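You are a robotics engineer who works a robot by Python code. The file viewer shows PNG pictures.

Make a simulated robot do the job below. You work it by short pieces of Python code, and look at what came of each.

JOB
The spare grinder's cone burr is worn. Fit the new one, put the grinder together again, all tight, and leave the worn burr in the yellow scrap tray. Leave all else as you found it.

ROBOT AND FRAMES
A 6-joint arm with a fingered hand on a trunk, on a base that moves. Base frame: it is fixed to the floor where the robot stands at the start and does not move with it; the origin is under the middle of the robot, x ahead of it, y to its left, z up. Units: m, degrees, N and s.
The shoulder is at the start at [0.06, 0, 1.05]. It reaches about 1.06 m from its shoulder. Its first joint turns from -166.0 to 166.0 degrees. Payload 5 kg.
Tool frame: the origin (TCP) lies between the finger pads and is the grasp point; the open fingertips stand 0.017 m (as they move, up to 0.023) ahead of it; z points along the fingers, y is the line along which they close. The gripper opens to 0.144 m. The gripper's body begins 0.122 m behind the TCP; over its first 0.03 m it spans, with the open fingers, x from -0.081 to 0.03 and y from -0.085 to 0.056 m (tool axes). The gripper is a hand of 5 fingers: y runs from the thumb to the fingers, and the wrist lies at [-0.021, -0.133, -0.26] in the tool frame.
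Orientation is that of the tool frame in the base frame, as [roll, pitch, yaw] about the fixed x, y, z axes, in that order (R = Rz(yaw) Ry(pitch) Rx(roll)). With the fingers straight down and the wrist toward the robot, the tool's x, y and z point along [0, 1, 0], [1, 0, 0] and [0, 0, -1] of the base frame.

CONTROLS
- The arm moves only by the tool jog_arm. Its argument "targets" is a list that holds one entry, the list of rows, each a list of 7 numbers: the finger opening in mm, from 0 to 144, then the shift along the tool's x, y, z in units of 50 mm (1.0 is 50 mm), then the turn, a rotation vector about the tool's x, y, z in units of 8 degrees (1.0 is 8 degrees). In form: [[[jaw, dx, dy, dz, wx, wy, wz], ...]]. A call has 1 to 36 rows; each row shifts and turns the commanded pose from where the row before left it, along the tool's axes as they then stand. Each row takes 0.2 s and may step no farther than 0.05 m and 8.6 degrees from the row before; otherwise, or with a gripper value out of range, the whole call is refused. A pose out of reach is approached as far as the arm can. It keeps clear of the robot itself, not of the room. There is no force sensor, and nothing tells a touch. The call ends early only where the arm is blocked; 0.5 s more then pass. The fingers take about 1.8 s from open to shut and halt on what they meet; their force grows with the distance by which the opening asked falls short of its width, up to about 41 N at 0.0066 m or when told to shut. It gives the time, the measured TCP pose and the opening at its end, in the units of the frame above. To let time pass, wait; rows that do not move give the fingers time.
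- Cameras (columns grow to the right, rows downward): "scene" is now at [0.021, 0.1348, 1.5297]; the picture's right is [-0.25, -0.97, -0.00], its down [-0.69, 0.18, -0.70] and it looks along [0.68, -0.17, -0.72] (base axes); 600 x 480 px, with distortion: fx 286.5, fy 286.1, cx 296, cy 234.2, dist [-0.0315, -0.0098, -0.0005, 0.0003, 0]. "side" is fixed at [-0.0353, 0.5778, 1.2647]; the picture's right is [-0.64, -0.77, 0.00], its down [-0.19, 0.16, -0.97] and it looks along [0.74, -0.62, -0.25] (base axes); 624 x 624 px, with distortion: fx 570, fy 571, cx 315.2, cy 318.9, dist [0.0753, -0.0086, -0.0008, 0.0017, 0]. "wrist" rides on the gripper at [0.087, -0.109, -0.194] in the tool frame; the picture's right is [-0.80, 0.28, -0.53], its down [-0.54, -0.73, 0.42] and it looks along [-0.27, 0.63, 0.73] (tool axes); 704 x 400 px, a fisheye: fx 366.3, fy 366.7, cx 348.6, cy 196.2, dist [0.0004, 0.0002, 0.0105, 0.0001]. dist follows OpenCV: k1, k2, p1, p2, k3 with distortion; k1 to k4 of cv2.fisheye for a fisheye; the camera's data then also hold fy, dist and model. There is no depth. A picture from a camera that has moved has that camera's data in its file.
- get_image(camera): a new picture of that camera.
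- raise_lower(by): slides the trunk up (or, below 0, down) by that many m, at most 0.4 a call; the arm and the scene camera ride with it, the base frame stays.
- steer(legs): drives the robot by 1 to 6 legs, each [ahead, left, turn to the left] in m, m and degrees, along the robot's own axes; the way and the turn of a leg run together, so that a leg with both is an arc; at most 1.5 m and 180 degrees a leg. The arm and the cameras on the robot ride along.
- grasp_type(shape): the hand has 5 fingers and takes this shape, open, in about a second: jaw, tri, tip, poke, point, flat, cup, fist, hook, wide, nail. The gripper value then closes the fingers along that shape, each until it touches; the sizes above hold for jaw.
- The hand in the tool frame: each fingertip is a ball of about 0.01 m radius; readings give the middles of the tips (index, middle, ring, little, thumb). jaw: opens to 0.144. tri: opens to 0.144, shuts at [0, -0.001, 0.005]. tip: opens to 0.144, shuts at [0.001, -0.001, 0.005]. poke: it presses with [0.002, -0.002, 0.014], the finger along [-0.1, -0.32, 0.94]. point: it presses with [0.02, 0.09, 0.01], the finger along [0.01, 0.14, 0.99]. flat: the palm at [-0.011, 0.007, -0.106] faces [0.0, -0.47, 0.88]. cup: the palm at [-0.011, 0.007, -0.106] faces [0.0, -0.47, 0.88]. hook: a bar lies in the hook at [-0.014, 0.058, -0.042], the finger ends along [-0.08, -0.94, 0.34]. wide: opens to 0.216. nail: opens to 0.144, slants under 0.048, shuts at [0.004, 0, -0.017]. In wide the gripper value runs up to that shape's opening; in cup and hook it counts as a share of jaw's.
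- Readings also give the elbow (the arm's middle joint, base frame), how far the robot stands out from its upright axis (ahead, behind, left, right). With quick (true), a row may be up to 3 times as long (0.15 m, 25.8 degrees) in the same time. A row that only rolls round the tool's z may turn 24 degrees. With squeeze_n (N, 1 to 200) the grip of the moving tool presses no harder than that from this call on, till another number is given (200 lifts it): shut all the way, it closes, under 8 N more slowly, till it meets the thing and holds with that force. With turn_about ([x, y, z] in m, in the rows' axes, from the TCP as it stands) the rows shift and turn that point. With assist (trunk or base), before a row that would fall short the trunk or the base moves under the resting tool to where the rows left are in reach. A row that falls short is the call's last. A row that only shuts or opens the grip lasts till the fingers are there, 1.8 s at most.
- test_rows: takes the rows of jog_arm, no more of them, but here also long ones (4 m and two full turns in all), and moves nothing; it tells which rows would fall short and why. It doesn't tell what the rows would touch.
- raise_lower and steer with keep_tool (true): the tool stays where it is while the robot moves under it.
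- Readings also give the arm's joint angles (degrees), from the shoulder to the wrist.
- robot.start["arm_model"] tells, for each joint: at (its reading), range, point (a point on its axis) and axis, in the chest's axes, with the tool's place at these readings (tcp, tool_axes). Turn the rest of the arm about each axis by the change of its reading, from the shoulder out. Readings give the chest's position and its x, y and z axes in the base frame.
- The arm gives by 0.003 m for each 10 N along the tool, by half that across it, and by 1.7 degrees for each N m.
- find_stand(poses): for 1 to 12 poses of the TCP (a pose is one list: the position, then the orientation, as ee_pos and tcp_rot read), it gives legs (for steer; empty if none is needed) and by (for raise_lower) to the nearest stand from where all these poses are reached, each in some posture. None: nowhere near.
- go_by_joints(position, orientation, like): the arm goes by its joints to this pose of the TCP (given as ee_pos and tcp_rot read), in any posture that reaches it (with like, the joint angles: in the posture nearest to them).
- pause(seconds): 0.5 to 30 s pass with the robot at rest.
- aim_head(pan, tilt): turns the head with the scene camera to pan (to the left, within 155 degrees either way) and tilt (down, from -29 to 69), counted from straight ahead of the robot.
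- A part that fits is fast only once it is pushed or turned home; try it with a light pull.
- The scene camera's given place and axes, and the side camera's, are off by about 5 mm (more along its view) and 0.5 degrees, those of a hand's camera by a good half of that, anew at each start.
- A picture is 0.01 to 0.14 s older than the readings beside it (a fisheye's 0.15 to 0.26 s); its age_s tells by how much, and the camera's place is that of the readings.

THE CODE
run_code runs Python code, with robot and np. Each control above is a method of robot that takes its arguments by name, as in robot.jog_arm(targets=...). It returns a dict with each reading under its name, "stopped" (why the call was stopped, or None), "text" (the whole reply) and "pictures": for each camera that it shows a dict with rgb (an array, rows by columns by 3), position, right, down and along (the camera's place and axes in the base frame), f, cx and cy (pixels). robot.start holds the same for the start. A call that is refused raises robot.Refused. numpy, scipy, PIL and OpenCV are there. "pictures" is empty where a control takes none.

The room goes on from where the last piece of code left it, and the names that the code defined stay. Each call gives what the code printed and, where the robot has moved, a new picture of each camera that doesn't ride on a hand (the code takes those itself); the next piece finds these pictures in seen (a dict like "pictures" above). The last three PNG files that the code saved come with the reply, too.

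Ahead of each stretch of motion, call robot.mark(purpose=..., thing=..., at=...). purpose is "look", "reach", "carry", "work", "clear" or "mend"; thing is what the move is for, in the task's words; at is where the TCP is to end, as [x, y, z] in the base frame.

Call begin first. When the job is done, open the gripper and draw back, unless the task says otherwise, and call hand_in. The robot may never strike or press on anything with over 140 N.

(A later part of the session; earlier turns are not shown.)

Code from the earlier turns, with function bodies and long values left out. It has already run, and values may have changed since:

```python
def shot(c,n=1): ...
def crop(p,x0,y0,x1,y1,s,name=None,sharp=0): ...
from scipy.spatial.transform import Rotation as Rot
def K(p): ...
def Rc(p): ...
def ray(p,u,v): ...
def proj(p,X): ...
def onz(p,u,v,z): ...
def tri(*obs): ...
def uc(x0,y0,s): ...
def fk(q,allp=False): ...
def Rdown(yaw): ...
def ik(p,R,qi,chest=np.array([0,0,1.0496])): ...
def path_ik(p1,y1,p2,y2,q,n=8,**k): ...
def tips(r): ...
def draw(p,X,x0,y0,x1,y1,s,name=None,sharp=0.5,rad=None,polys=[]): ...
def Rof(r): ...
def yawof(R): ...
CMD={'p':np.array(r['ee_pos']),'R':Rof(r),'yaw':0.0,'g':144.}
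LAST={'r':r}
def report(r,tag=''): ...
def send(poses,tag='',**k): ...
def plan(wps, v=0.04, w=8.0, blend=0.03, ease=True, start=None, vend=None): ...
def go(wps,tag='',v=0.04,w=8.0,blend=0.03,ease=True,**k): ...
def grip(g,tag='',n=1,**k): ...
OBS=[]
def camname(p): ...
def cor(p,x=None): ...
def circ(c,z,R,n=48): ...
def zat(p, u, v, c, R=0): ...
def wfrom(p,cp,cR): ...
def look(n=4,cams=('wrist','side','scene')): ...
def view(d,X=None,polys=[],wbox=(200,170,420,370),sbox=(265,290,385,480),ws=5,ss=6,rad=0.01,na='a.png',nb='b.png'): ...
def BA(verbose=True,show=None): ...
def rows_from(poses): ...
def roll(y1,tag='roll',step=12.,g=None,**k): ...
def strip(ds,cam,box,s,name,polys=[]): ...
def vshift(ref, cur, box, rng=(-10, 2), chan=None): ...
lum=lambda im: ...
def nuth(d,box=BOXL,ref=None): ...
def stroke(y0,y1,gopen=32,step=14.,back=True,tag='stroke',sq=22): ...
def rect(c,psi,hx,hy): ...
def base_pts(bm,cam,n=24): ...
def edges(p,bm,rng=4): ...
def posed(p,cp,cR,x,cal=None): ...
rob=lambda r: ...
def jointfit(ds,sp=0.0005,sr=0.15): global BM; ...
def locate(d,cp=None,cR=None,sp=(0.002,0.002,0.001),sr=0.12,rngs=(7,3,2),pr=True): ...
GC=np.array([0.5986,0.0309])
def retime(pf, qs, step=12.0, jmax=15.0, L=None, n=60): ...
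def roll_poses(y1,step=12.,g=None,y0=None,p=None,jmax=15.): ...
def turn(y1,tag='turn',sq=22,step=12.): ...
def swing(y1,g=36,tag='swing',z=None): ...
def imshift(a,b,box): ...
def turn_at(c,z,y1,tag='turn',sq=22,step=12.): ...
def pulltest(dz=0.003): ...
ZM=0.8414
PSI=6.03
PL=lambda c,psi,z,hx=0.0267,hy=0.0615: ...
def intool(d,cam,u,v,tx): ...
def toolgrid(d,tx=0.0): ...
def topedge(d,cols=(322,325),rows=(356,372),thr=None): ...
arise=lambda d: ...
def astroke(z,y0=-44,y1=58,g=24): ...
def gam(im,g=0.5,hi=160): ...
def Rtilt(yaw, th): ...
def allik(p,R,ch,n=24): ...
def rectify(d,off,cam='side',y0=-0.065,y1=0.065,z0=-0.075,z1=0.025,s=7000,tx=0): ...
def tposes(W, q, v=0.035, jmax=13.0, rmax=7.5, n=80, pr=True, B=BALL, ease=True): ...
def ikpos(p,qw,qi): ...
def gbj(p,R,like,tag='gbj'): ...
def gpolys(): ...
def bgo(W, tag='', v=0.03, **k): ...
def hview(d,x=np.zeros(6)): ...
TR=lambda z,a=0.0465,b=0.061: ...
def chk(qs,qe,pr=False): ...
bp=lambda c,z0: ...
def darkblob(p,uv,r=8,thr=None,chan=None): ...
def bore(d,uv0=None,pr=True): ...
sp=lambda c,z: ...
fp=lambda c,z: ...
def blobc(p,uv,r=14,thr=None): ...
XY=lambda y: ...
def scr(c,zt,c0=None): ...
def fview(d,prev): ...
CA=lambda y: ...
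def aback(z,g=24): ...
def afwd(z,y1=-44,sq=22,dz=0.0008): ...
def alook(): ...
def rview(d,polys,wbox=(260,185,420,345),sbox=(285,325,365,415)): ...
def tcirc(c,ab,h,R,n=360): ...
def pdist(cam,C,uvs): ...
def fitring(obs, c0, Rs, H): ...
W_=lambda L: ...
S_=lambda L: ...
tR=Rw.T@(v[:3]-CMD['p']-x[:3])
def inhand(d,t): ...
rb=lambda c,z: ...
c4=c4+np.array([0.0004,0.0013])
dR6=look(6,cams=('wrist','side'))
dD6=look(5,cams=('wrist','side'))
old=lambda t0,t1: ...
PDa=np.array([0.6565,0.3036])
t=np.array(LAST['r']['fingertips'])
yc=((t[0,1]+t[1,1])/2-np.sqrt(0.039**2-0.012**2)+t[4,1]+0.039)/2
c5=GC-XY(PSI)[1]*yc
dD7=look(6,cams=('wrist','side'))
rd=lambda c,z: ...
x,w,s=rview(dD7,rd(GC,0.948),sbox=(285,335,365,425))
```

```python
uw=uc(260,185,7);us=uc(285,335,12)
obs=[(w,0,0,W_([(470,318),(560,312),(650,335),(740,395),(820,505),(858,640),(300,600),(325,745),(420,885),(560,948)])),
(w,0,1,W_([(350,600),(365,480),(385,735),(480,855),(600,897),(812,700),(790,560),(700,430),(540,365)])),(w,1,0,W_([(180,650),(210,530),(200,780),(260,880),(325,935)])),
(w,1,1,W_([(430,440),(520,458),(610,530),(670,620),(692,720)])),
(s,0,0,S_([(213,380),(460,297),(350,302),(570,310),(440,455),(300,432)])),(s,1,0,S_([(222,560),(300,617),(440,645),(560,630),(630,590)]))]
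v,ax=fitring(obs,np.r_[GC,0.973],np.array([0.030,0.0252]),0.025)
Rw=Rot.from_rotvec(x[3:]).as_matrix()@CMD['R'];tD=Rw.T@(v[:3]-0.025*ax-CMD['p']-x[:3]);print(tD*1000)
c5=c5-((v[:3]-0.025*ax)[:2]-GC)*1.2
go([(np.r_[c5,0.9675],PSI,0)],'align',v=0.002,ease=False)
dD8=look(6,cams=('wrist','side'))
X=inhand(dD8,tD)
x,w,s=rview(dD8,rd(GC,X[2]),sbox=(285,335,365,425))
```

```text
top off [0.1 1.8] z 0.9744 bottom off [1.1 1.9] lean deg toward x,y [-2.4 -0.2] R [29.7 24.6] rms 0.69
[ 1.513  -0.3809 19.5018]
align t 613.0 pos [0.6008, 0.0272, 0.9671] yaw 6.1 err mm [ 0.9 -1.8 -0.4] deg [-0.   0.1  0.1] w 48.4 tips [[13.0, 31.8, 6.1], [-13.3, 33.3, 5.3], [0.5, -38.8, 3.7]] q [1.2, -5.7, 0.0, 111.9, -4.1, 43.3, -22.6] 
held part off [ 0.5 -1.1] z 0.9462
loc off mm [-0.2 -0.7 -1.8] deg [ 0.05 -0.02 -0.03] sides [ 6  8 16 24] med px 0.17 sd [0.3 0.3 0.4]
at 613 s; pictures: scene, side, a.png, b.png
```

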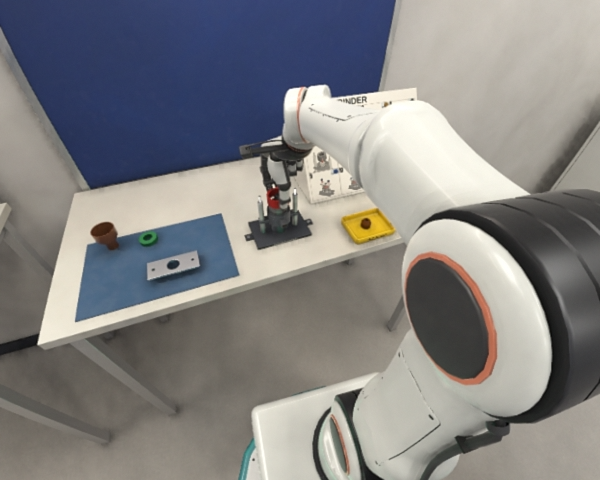

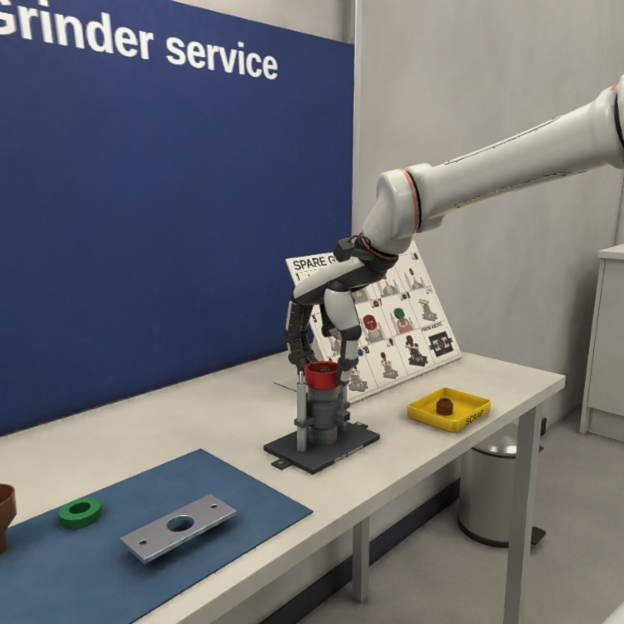

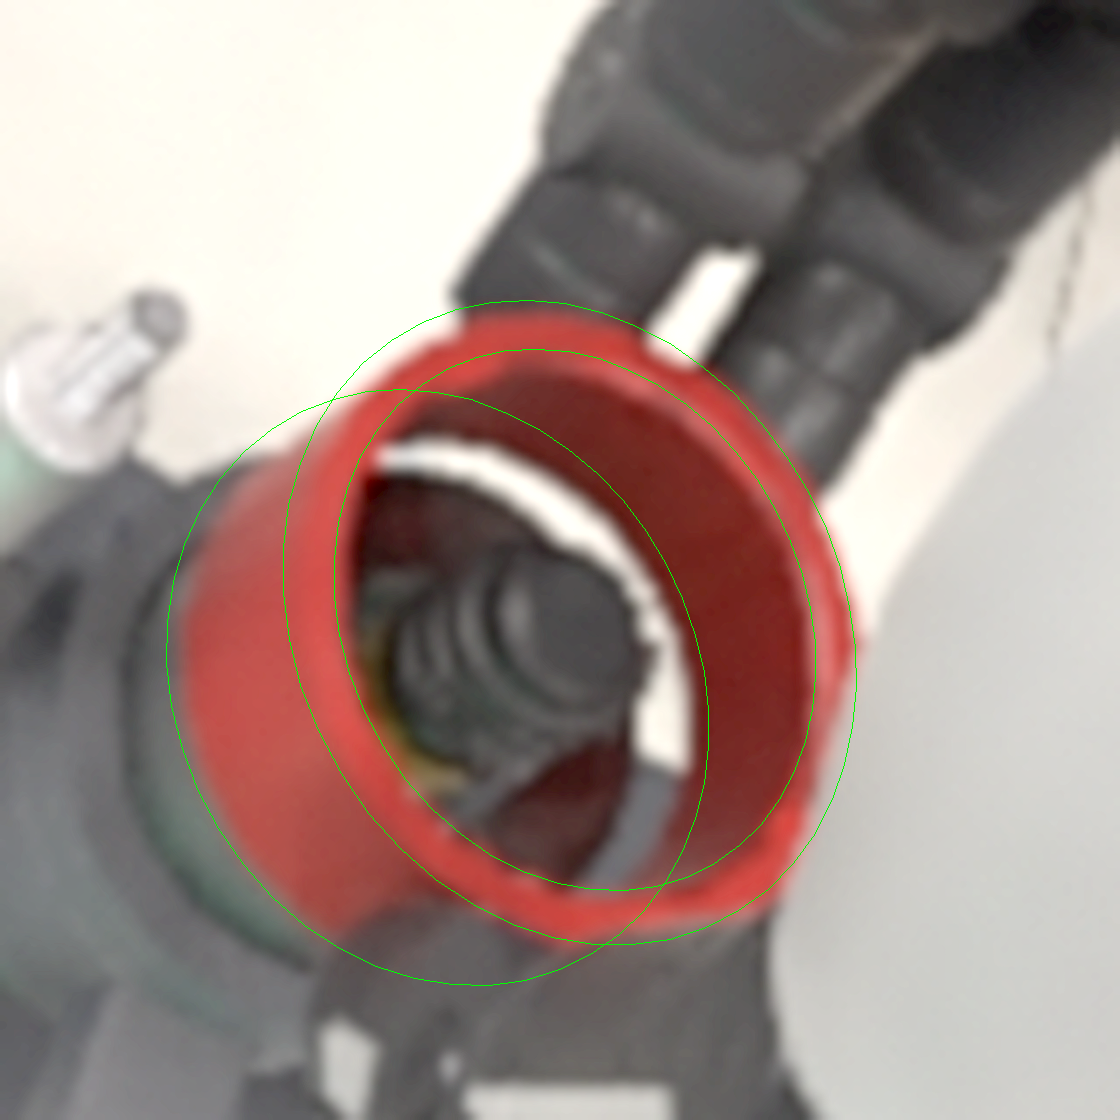

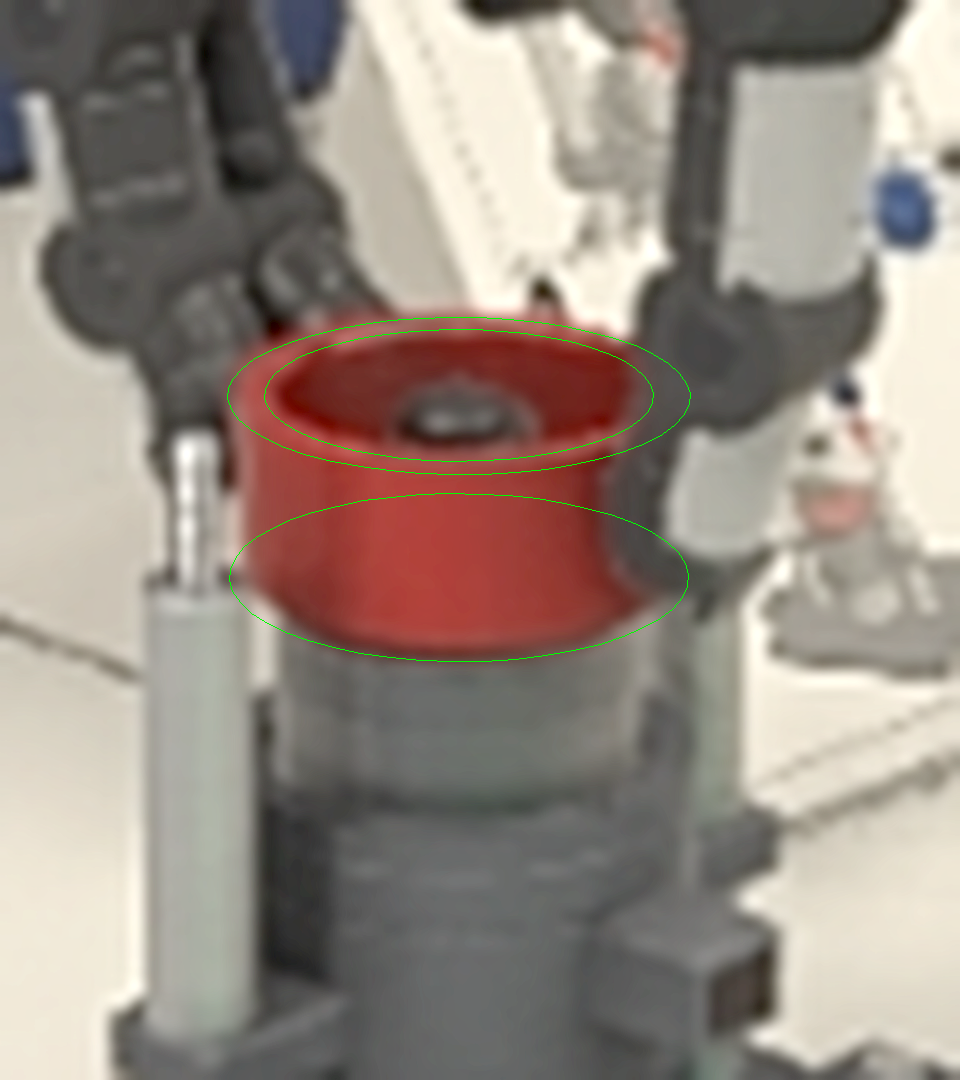

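```python
c5=c5+np.array([-0.0001,0.0011])
go([(np.r_[c5,0.9665],PSI,0),(np.r_[c5,0.9595],PSI,0)],'enter',v=0.002,blend=0.0005,ease=False)
dD9=look(5,cams=('wrist','side'))
X=inhand(dD9,tD)
x,w,s=rview(dD9,rd(GC,X[2]),sbox=(285,335,365,425))
```

```text
enter t 614.2 pos [0.6006, 0.0295, 0.9602] yaw 6.1 err mm [ 0.8 -0.6  0.7] deg [-0.   0.1  0.1] w 48.4 tips [[13.0, 31.8, 6.1], [-13.3, 33.3, 5.3], [0.5, -38.8, 3.7]] q [0.9, -5.4, 0.0, 112.7, -3.8, 42.0, -22.1] 
held part off [0.4 0. ] z 0.9392
loc off mm [-0.2 -0.6 -0.8] deg [ 0.04 -0.02 -0.05] sides [ 6  7 18 23] med px 0.17 sd [0.3 0.3 0.4]
at 614 s; pictures: scene, side, a.png, b.png
```

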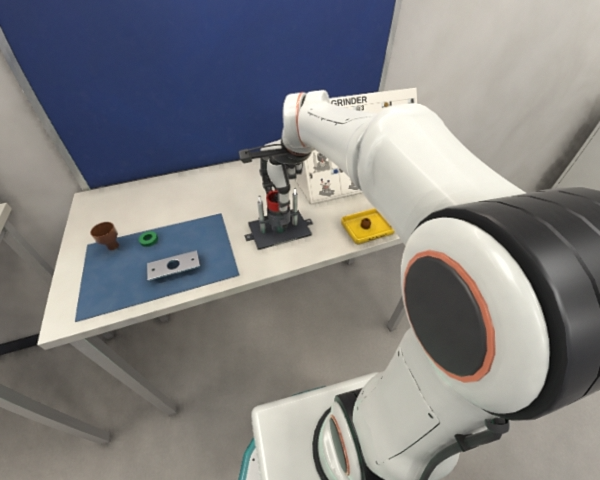

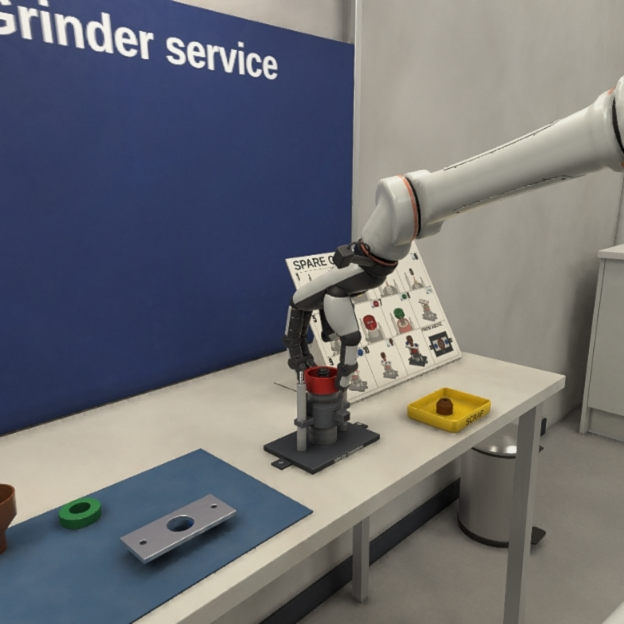

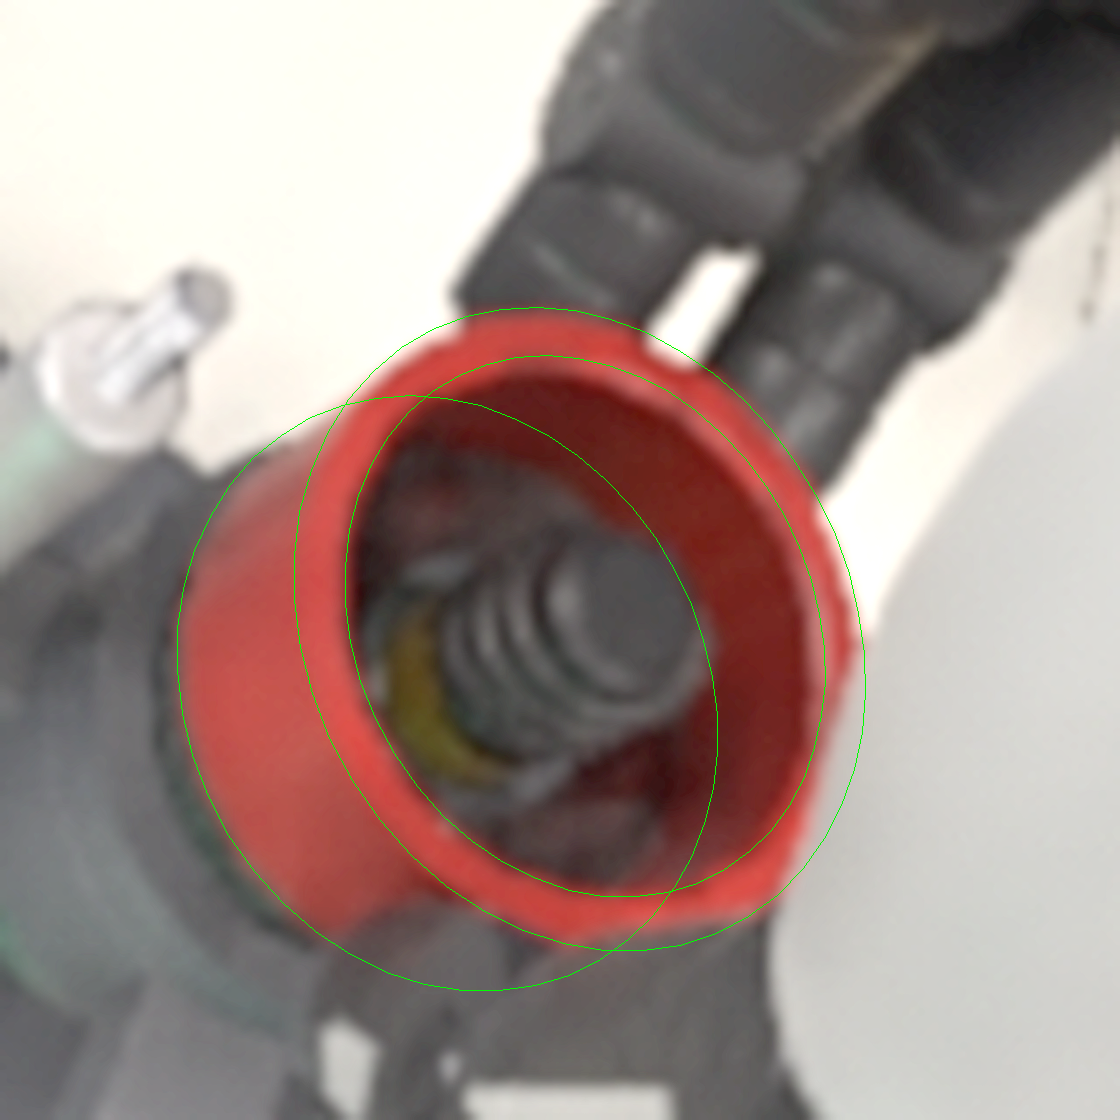

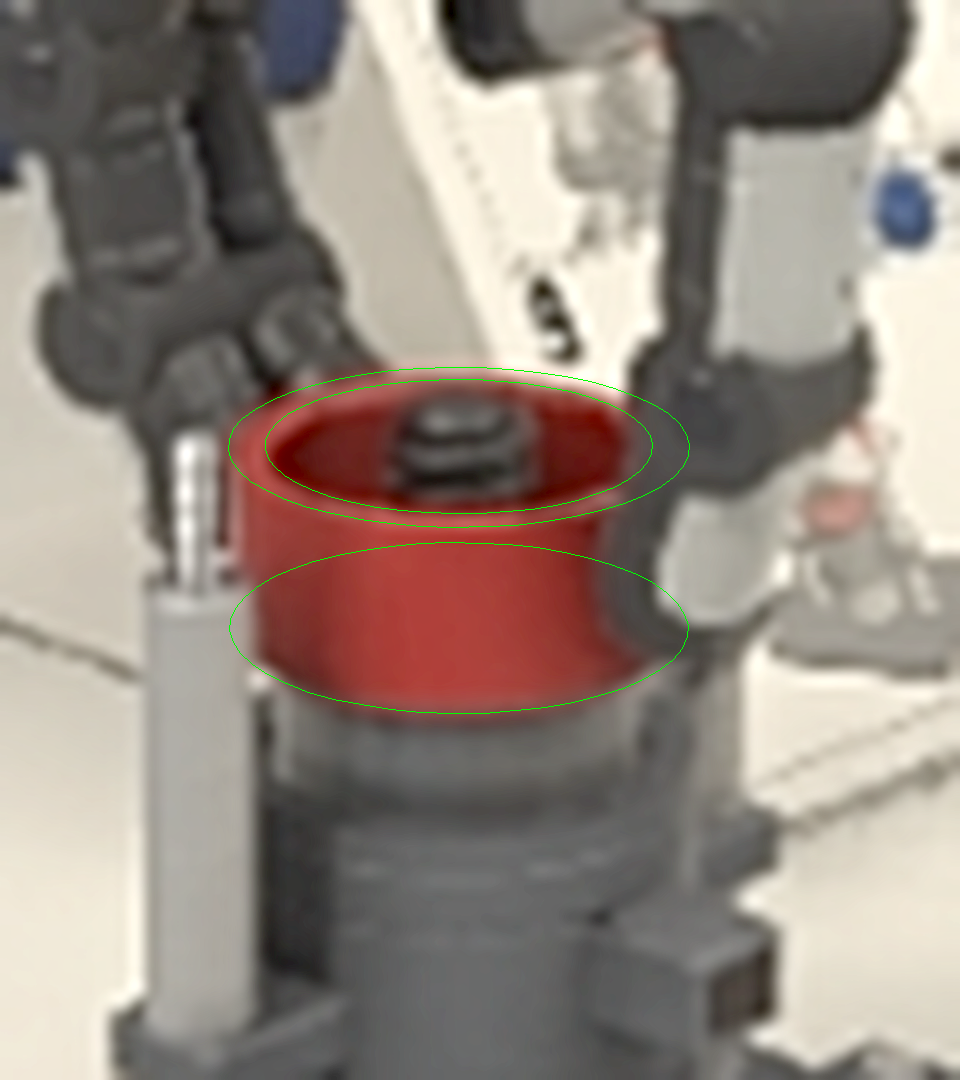

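```python
go([(np.r_[c5+[0.0004,0],0.9424],PSI,0)],'seat',v=0.004)
dD10=look(3,cams=('wrist','side'));X=inhand(dD10,tD)
assert X[2]<0.9245
robot.mark(purpose='clear',thing='red ring',at=[*GC,1.02])
grip(74,'open')
PGa=np.array([0.6455,0.3925])
robot.mark(purpose='reach',thing='green ring',at=[*PGa,0.862])
go([(np.r_[c5,1.022],PSI,74),(np.r_[PGa+[-0.01,-0.07],1.0],PSI,64),(np.r_[PGa,0.94],PSI,62),(np.r_[PGa,0.885],PSI,62)],'to green',v=0.038,blend=0.025)
dG6=look(5,cams=('wrist','side'))
gr=lambda c,z:[circ(c,z,0.024),circ(c,z+0.0135,0.024),circ(c,z+0.0135,0.0125)]
draw(cor(dG6['wrist']),dG6['tips'][[0,1,4]],230,180,420,380,5,'a.png',polys=gr(PGa,ZM),rad=0.0095);
strip([old(209,213)[0],dG6],'side',(295,360,351,420),12,'b.png')
draw(cor(dG6['side']),dG6['tips'][[0,1,4]],30,450,135,545,9,'c.png',polys=gr(PGa,ZM),rad=0.0095);
```

```text
seat t 615.8 pos [0.6039, 0.0284, 0.9441] yaw 6.1 err mm [ 3.7 -1.7  1.7] deg [-0.   0.   0.1] w 48.4 tips [[13.0, 31.8, 6.1], [-12.7, 31.7, 4.3], [0.5, -38.8, 3.7]] q [0.9, -4.6, 0.0, 114.3, -2.6, 39.2, -21.8] 
held part off [1.1 0.4] z 0.9226
open t 617.5 pos [0.6038, 0.0285, 0.9439] yaw 6.1 err mm [ 3.6 -1.6  1.5] deg [-0.   0.1  0.1] w 73.6 tips [[12.9, 47.6, 5.9], [-12.6, 46.7, 4.9], [0.5, -47.6, 3.7]] q [0.9, -4.6, 0.0, 114.3, -2.6, 39.2, -21.8] 
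to green t 621.7 pos [0.6479, 0.3924, 0.8865] yaw 6.1 err mm [ 2.4 -0.1  1.5] deg [-0.   0.1  0.1] w 62.1 tips [[12.8, 41.5, 6.1], [-13.3, 42.1, 4.3], [0.0, -43.0, 4.7]] q [-37.9, 23.9, 0.0, 86.9, -41.6, 46.9, 37.5]
at 622 s; pictures: scene, side, a.png, b.png, c.png
```

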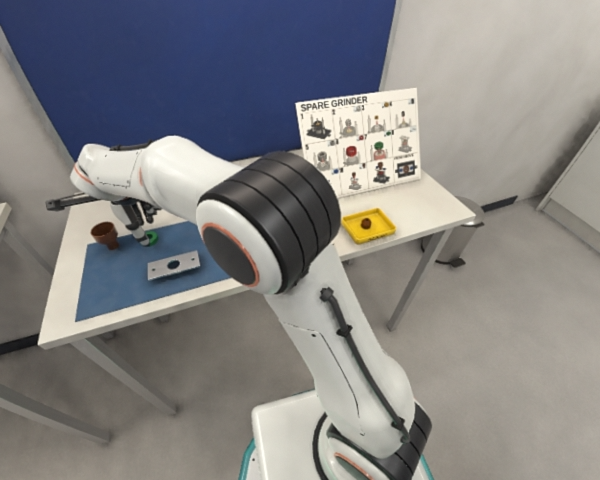

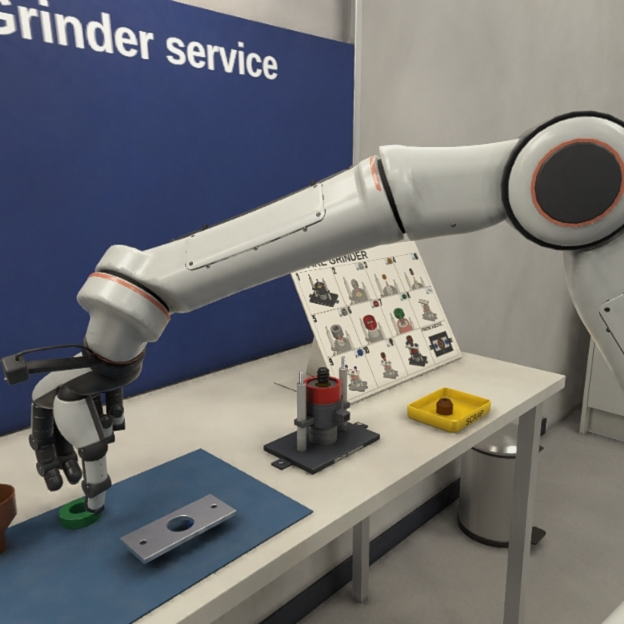

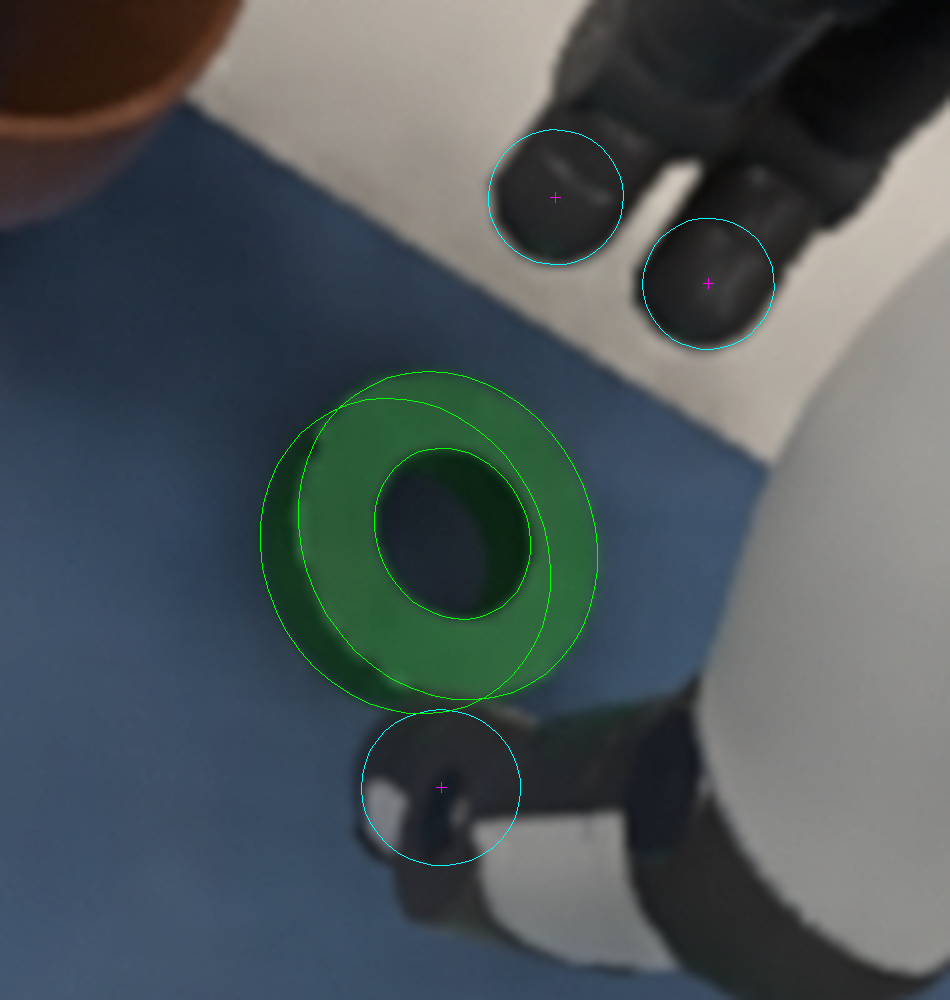

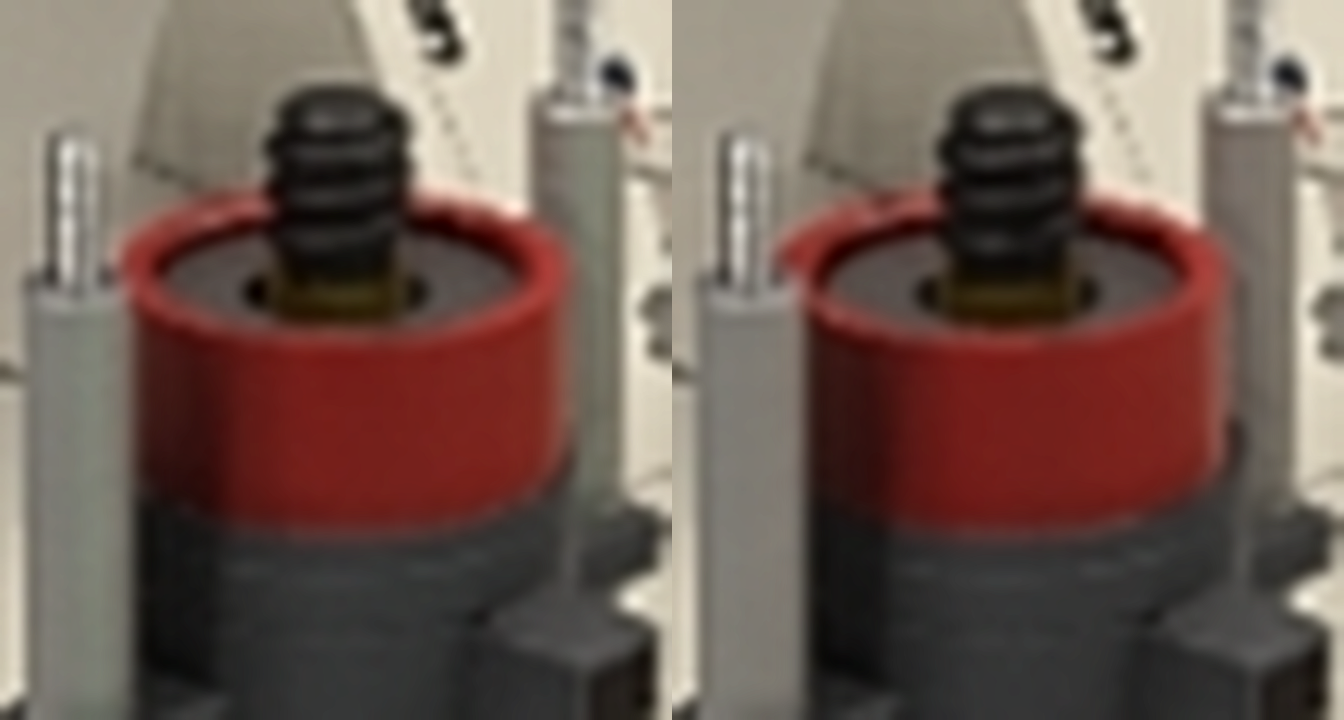

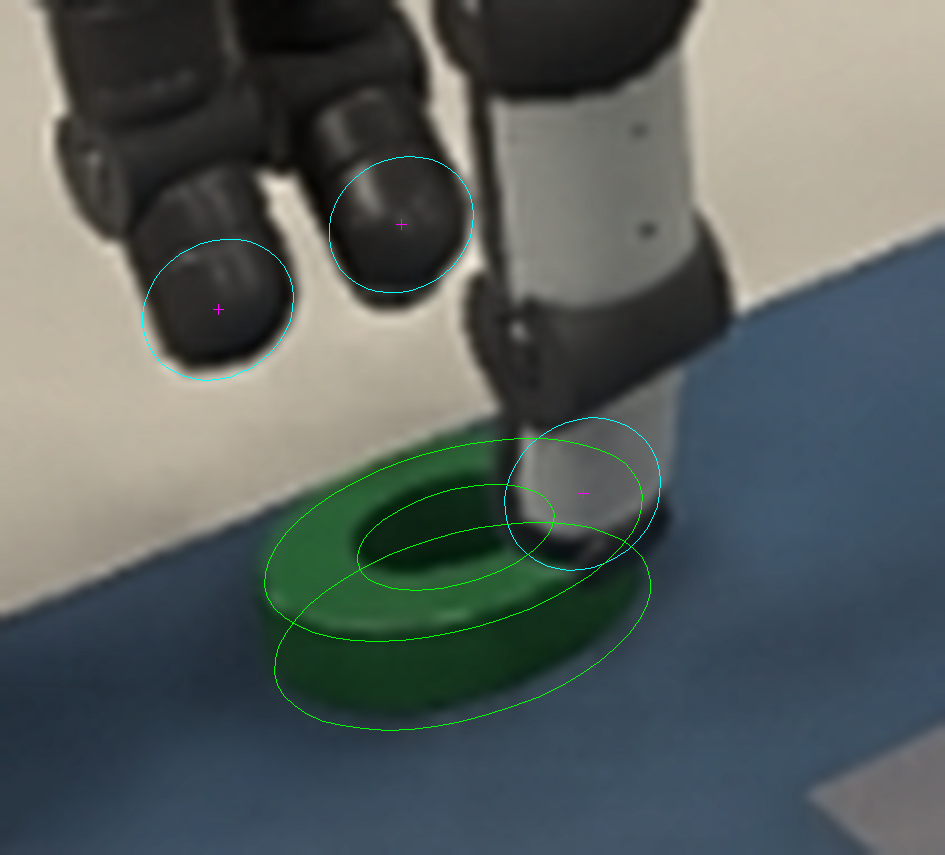

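```python
import inspect
print(CMD)
d=look()
x,w,s=rview(d,gr(PGa,ZM))
print(x)
```

```text
<lambda> (c, z)
<lambda> (c, psi, z, hx=0.0267, hy=0.0615)
<lambda> (t0, t1)
{'p': array([0.6455, 0.3925, 0.885 ]), 'R': array([[-0.105 ,  0.9945,  0.    ],
       [ 0.9945,  0.105 ,  0.    ],
       [ 0.    ,  0.    , -1.    ]]), 'yaw': np.float64(6.03), 'g': np.float64(62.0), 'tilt': 0}
few edges
[0. 0. 0. 0. 0. 0.]
at 622 s; pictures: a.png, b.png
```

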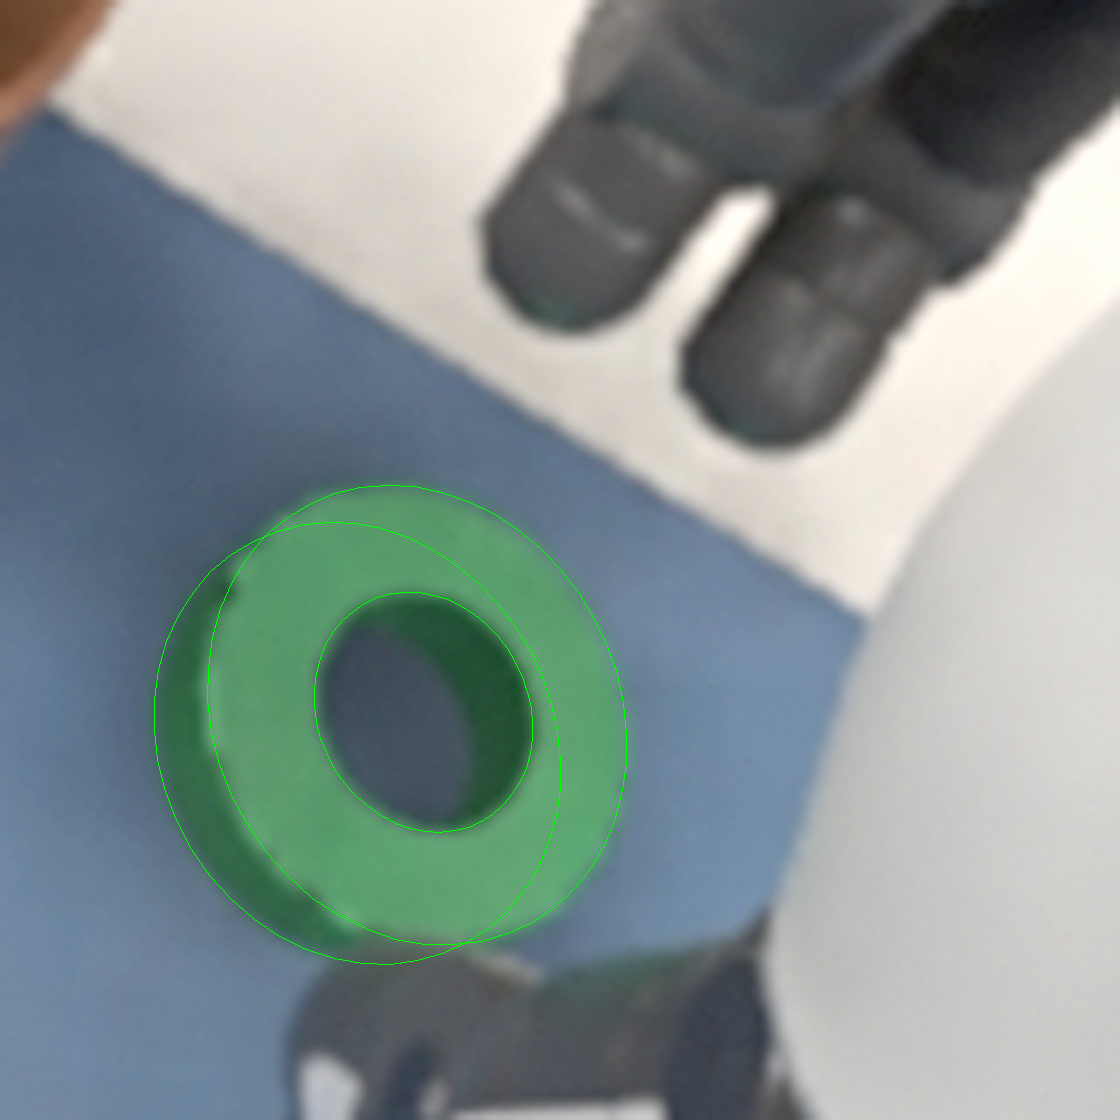

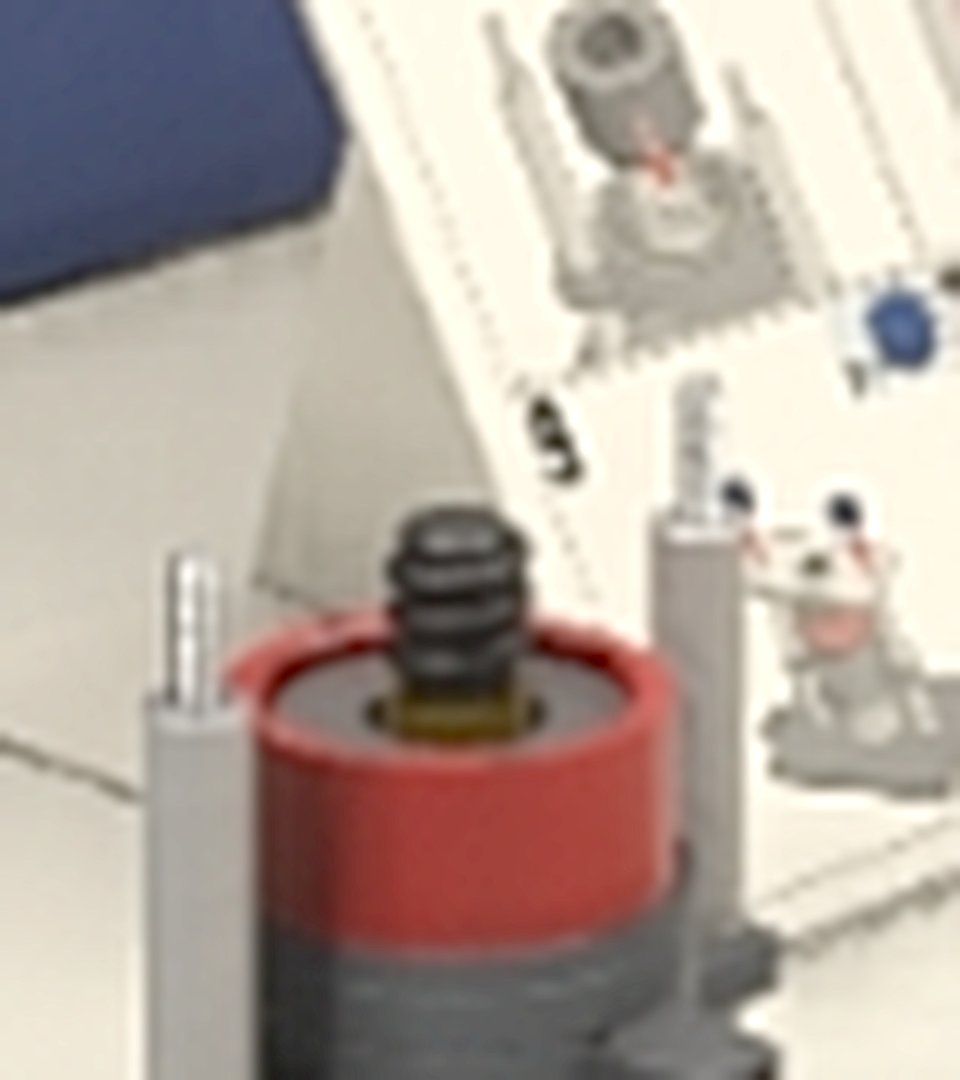

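```python
robot.mark(purpose="reach",thing="green ring",at=[0.6455,0.3925,0.861])
r=go([((0.6455,0.3925,0.861),PSI,56)],'down',v=0.012)
print(r['ee_pos'],r['grip_width'],r['stopped'])
d=look(cams=('wrist','side'))
x,w,s=rview(d,gr(PGa,ZM))
```

```text
down t 622.6 pos [0.6462, 0.3919, 0.8605] yaw 6.1 err mm [ 0.7 -0.6 -0.5] deg [-0.   0.1  0.1] w 56.1 tips [[11.8, 36.9, 6.1], [-11.9, 38.1, 5.6], [0.3, -38.9, 3.6]] q [-37.9, 25.0, 0.0, 88.9, -42.6, 43.8, 40.8] 
[0.6462, 0.3919, 0.8605] 0.0561 None
few edges
at 623 s; pictures: scene, side, a.png, b.png
```

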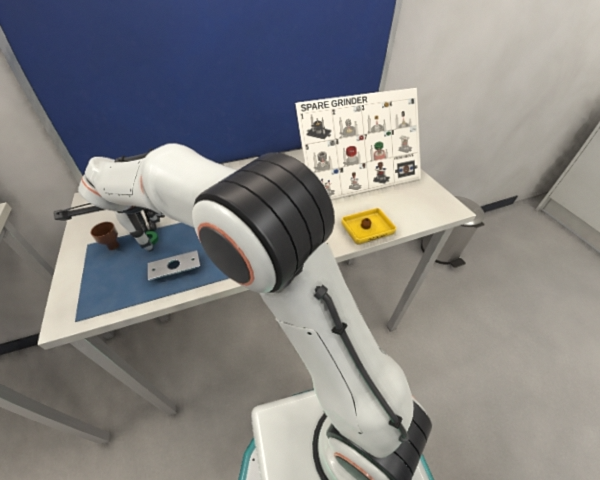

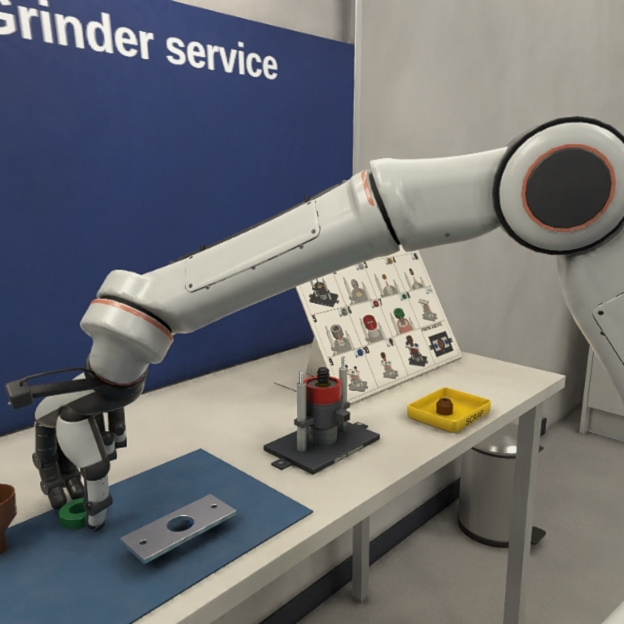

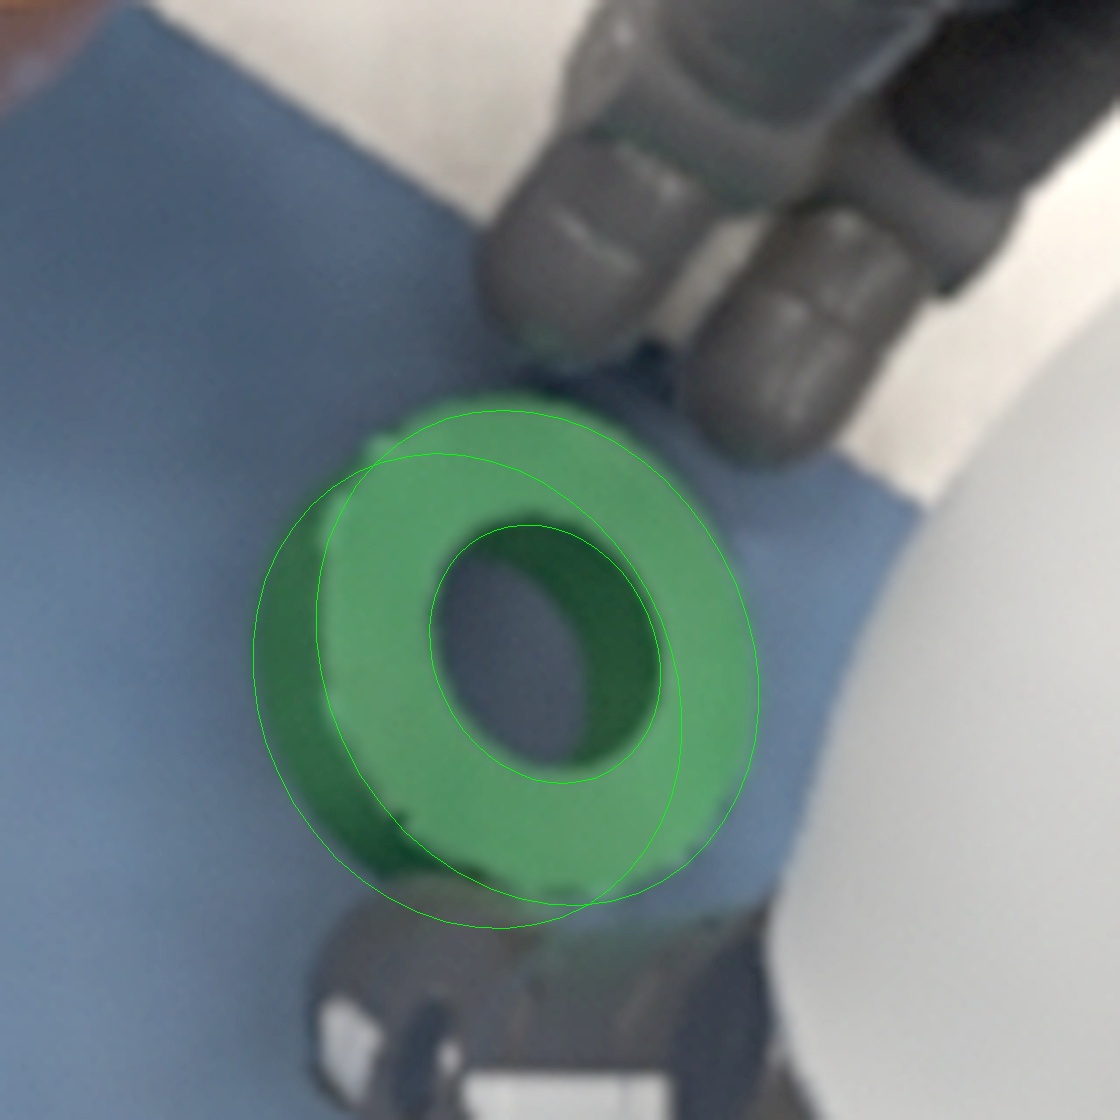

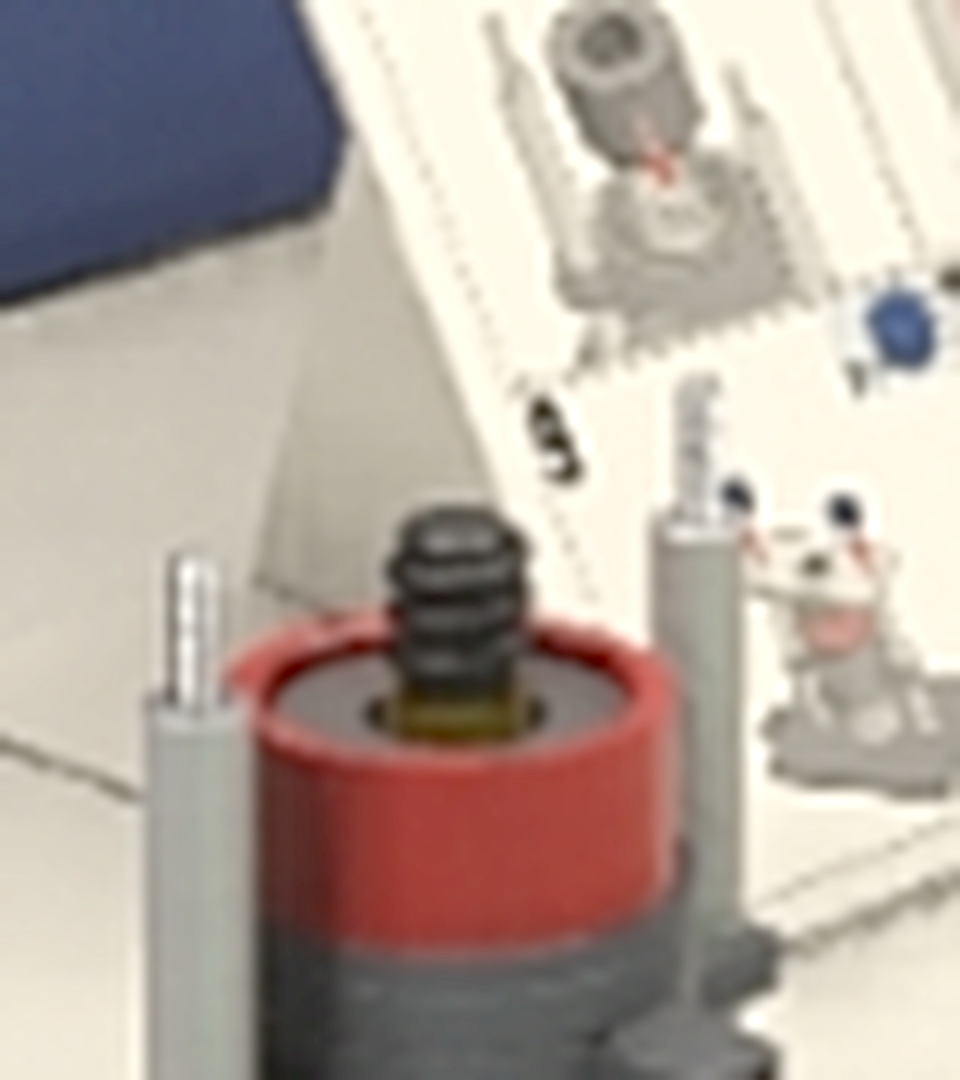

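```python
r=grip(0,'close',squeeze_n=15)
dG7=d=look(cams=('wrist','side'))
x,w,s=rview(d,gr(PGa,ZM),sbox=(40,470,120,550))
```

```text
close t 623.7 pos [0.6461, 0.3922, 0.8609] yaw 6.1 err mm [ 0.6 -0.3 -0.1] deg [-0.   0.1  0.1] w 40.2 tips [[12.2, 29.3, 6.2], [-11.4, 28.8, 4.6], [-0.1, -33.0, 4.0]] q [-37.9, 25.0, 0.0, 88.9, -42.6, 43.8, 40.8] 
few edges
at 624 s; pictures: scene, side, a.png, b.png
```

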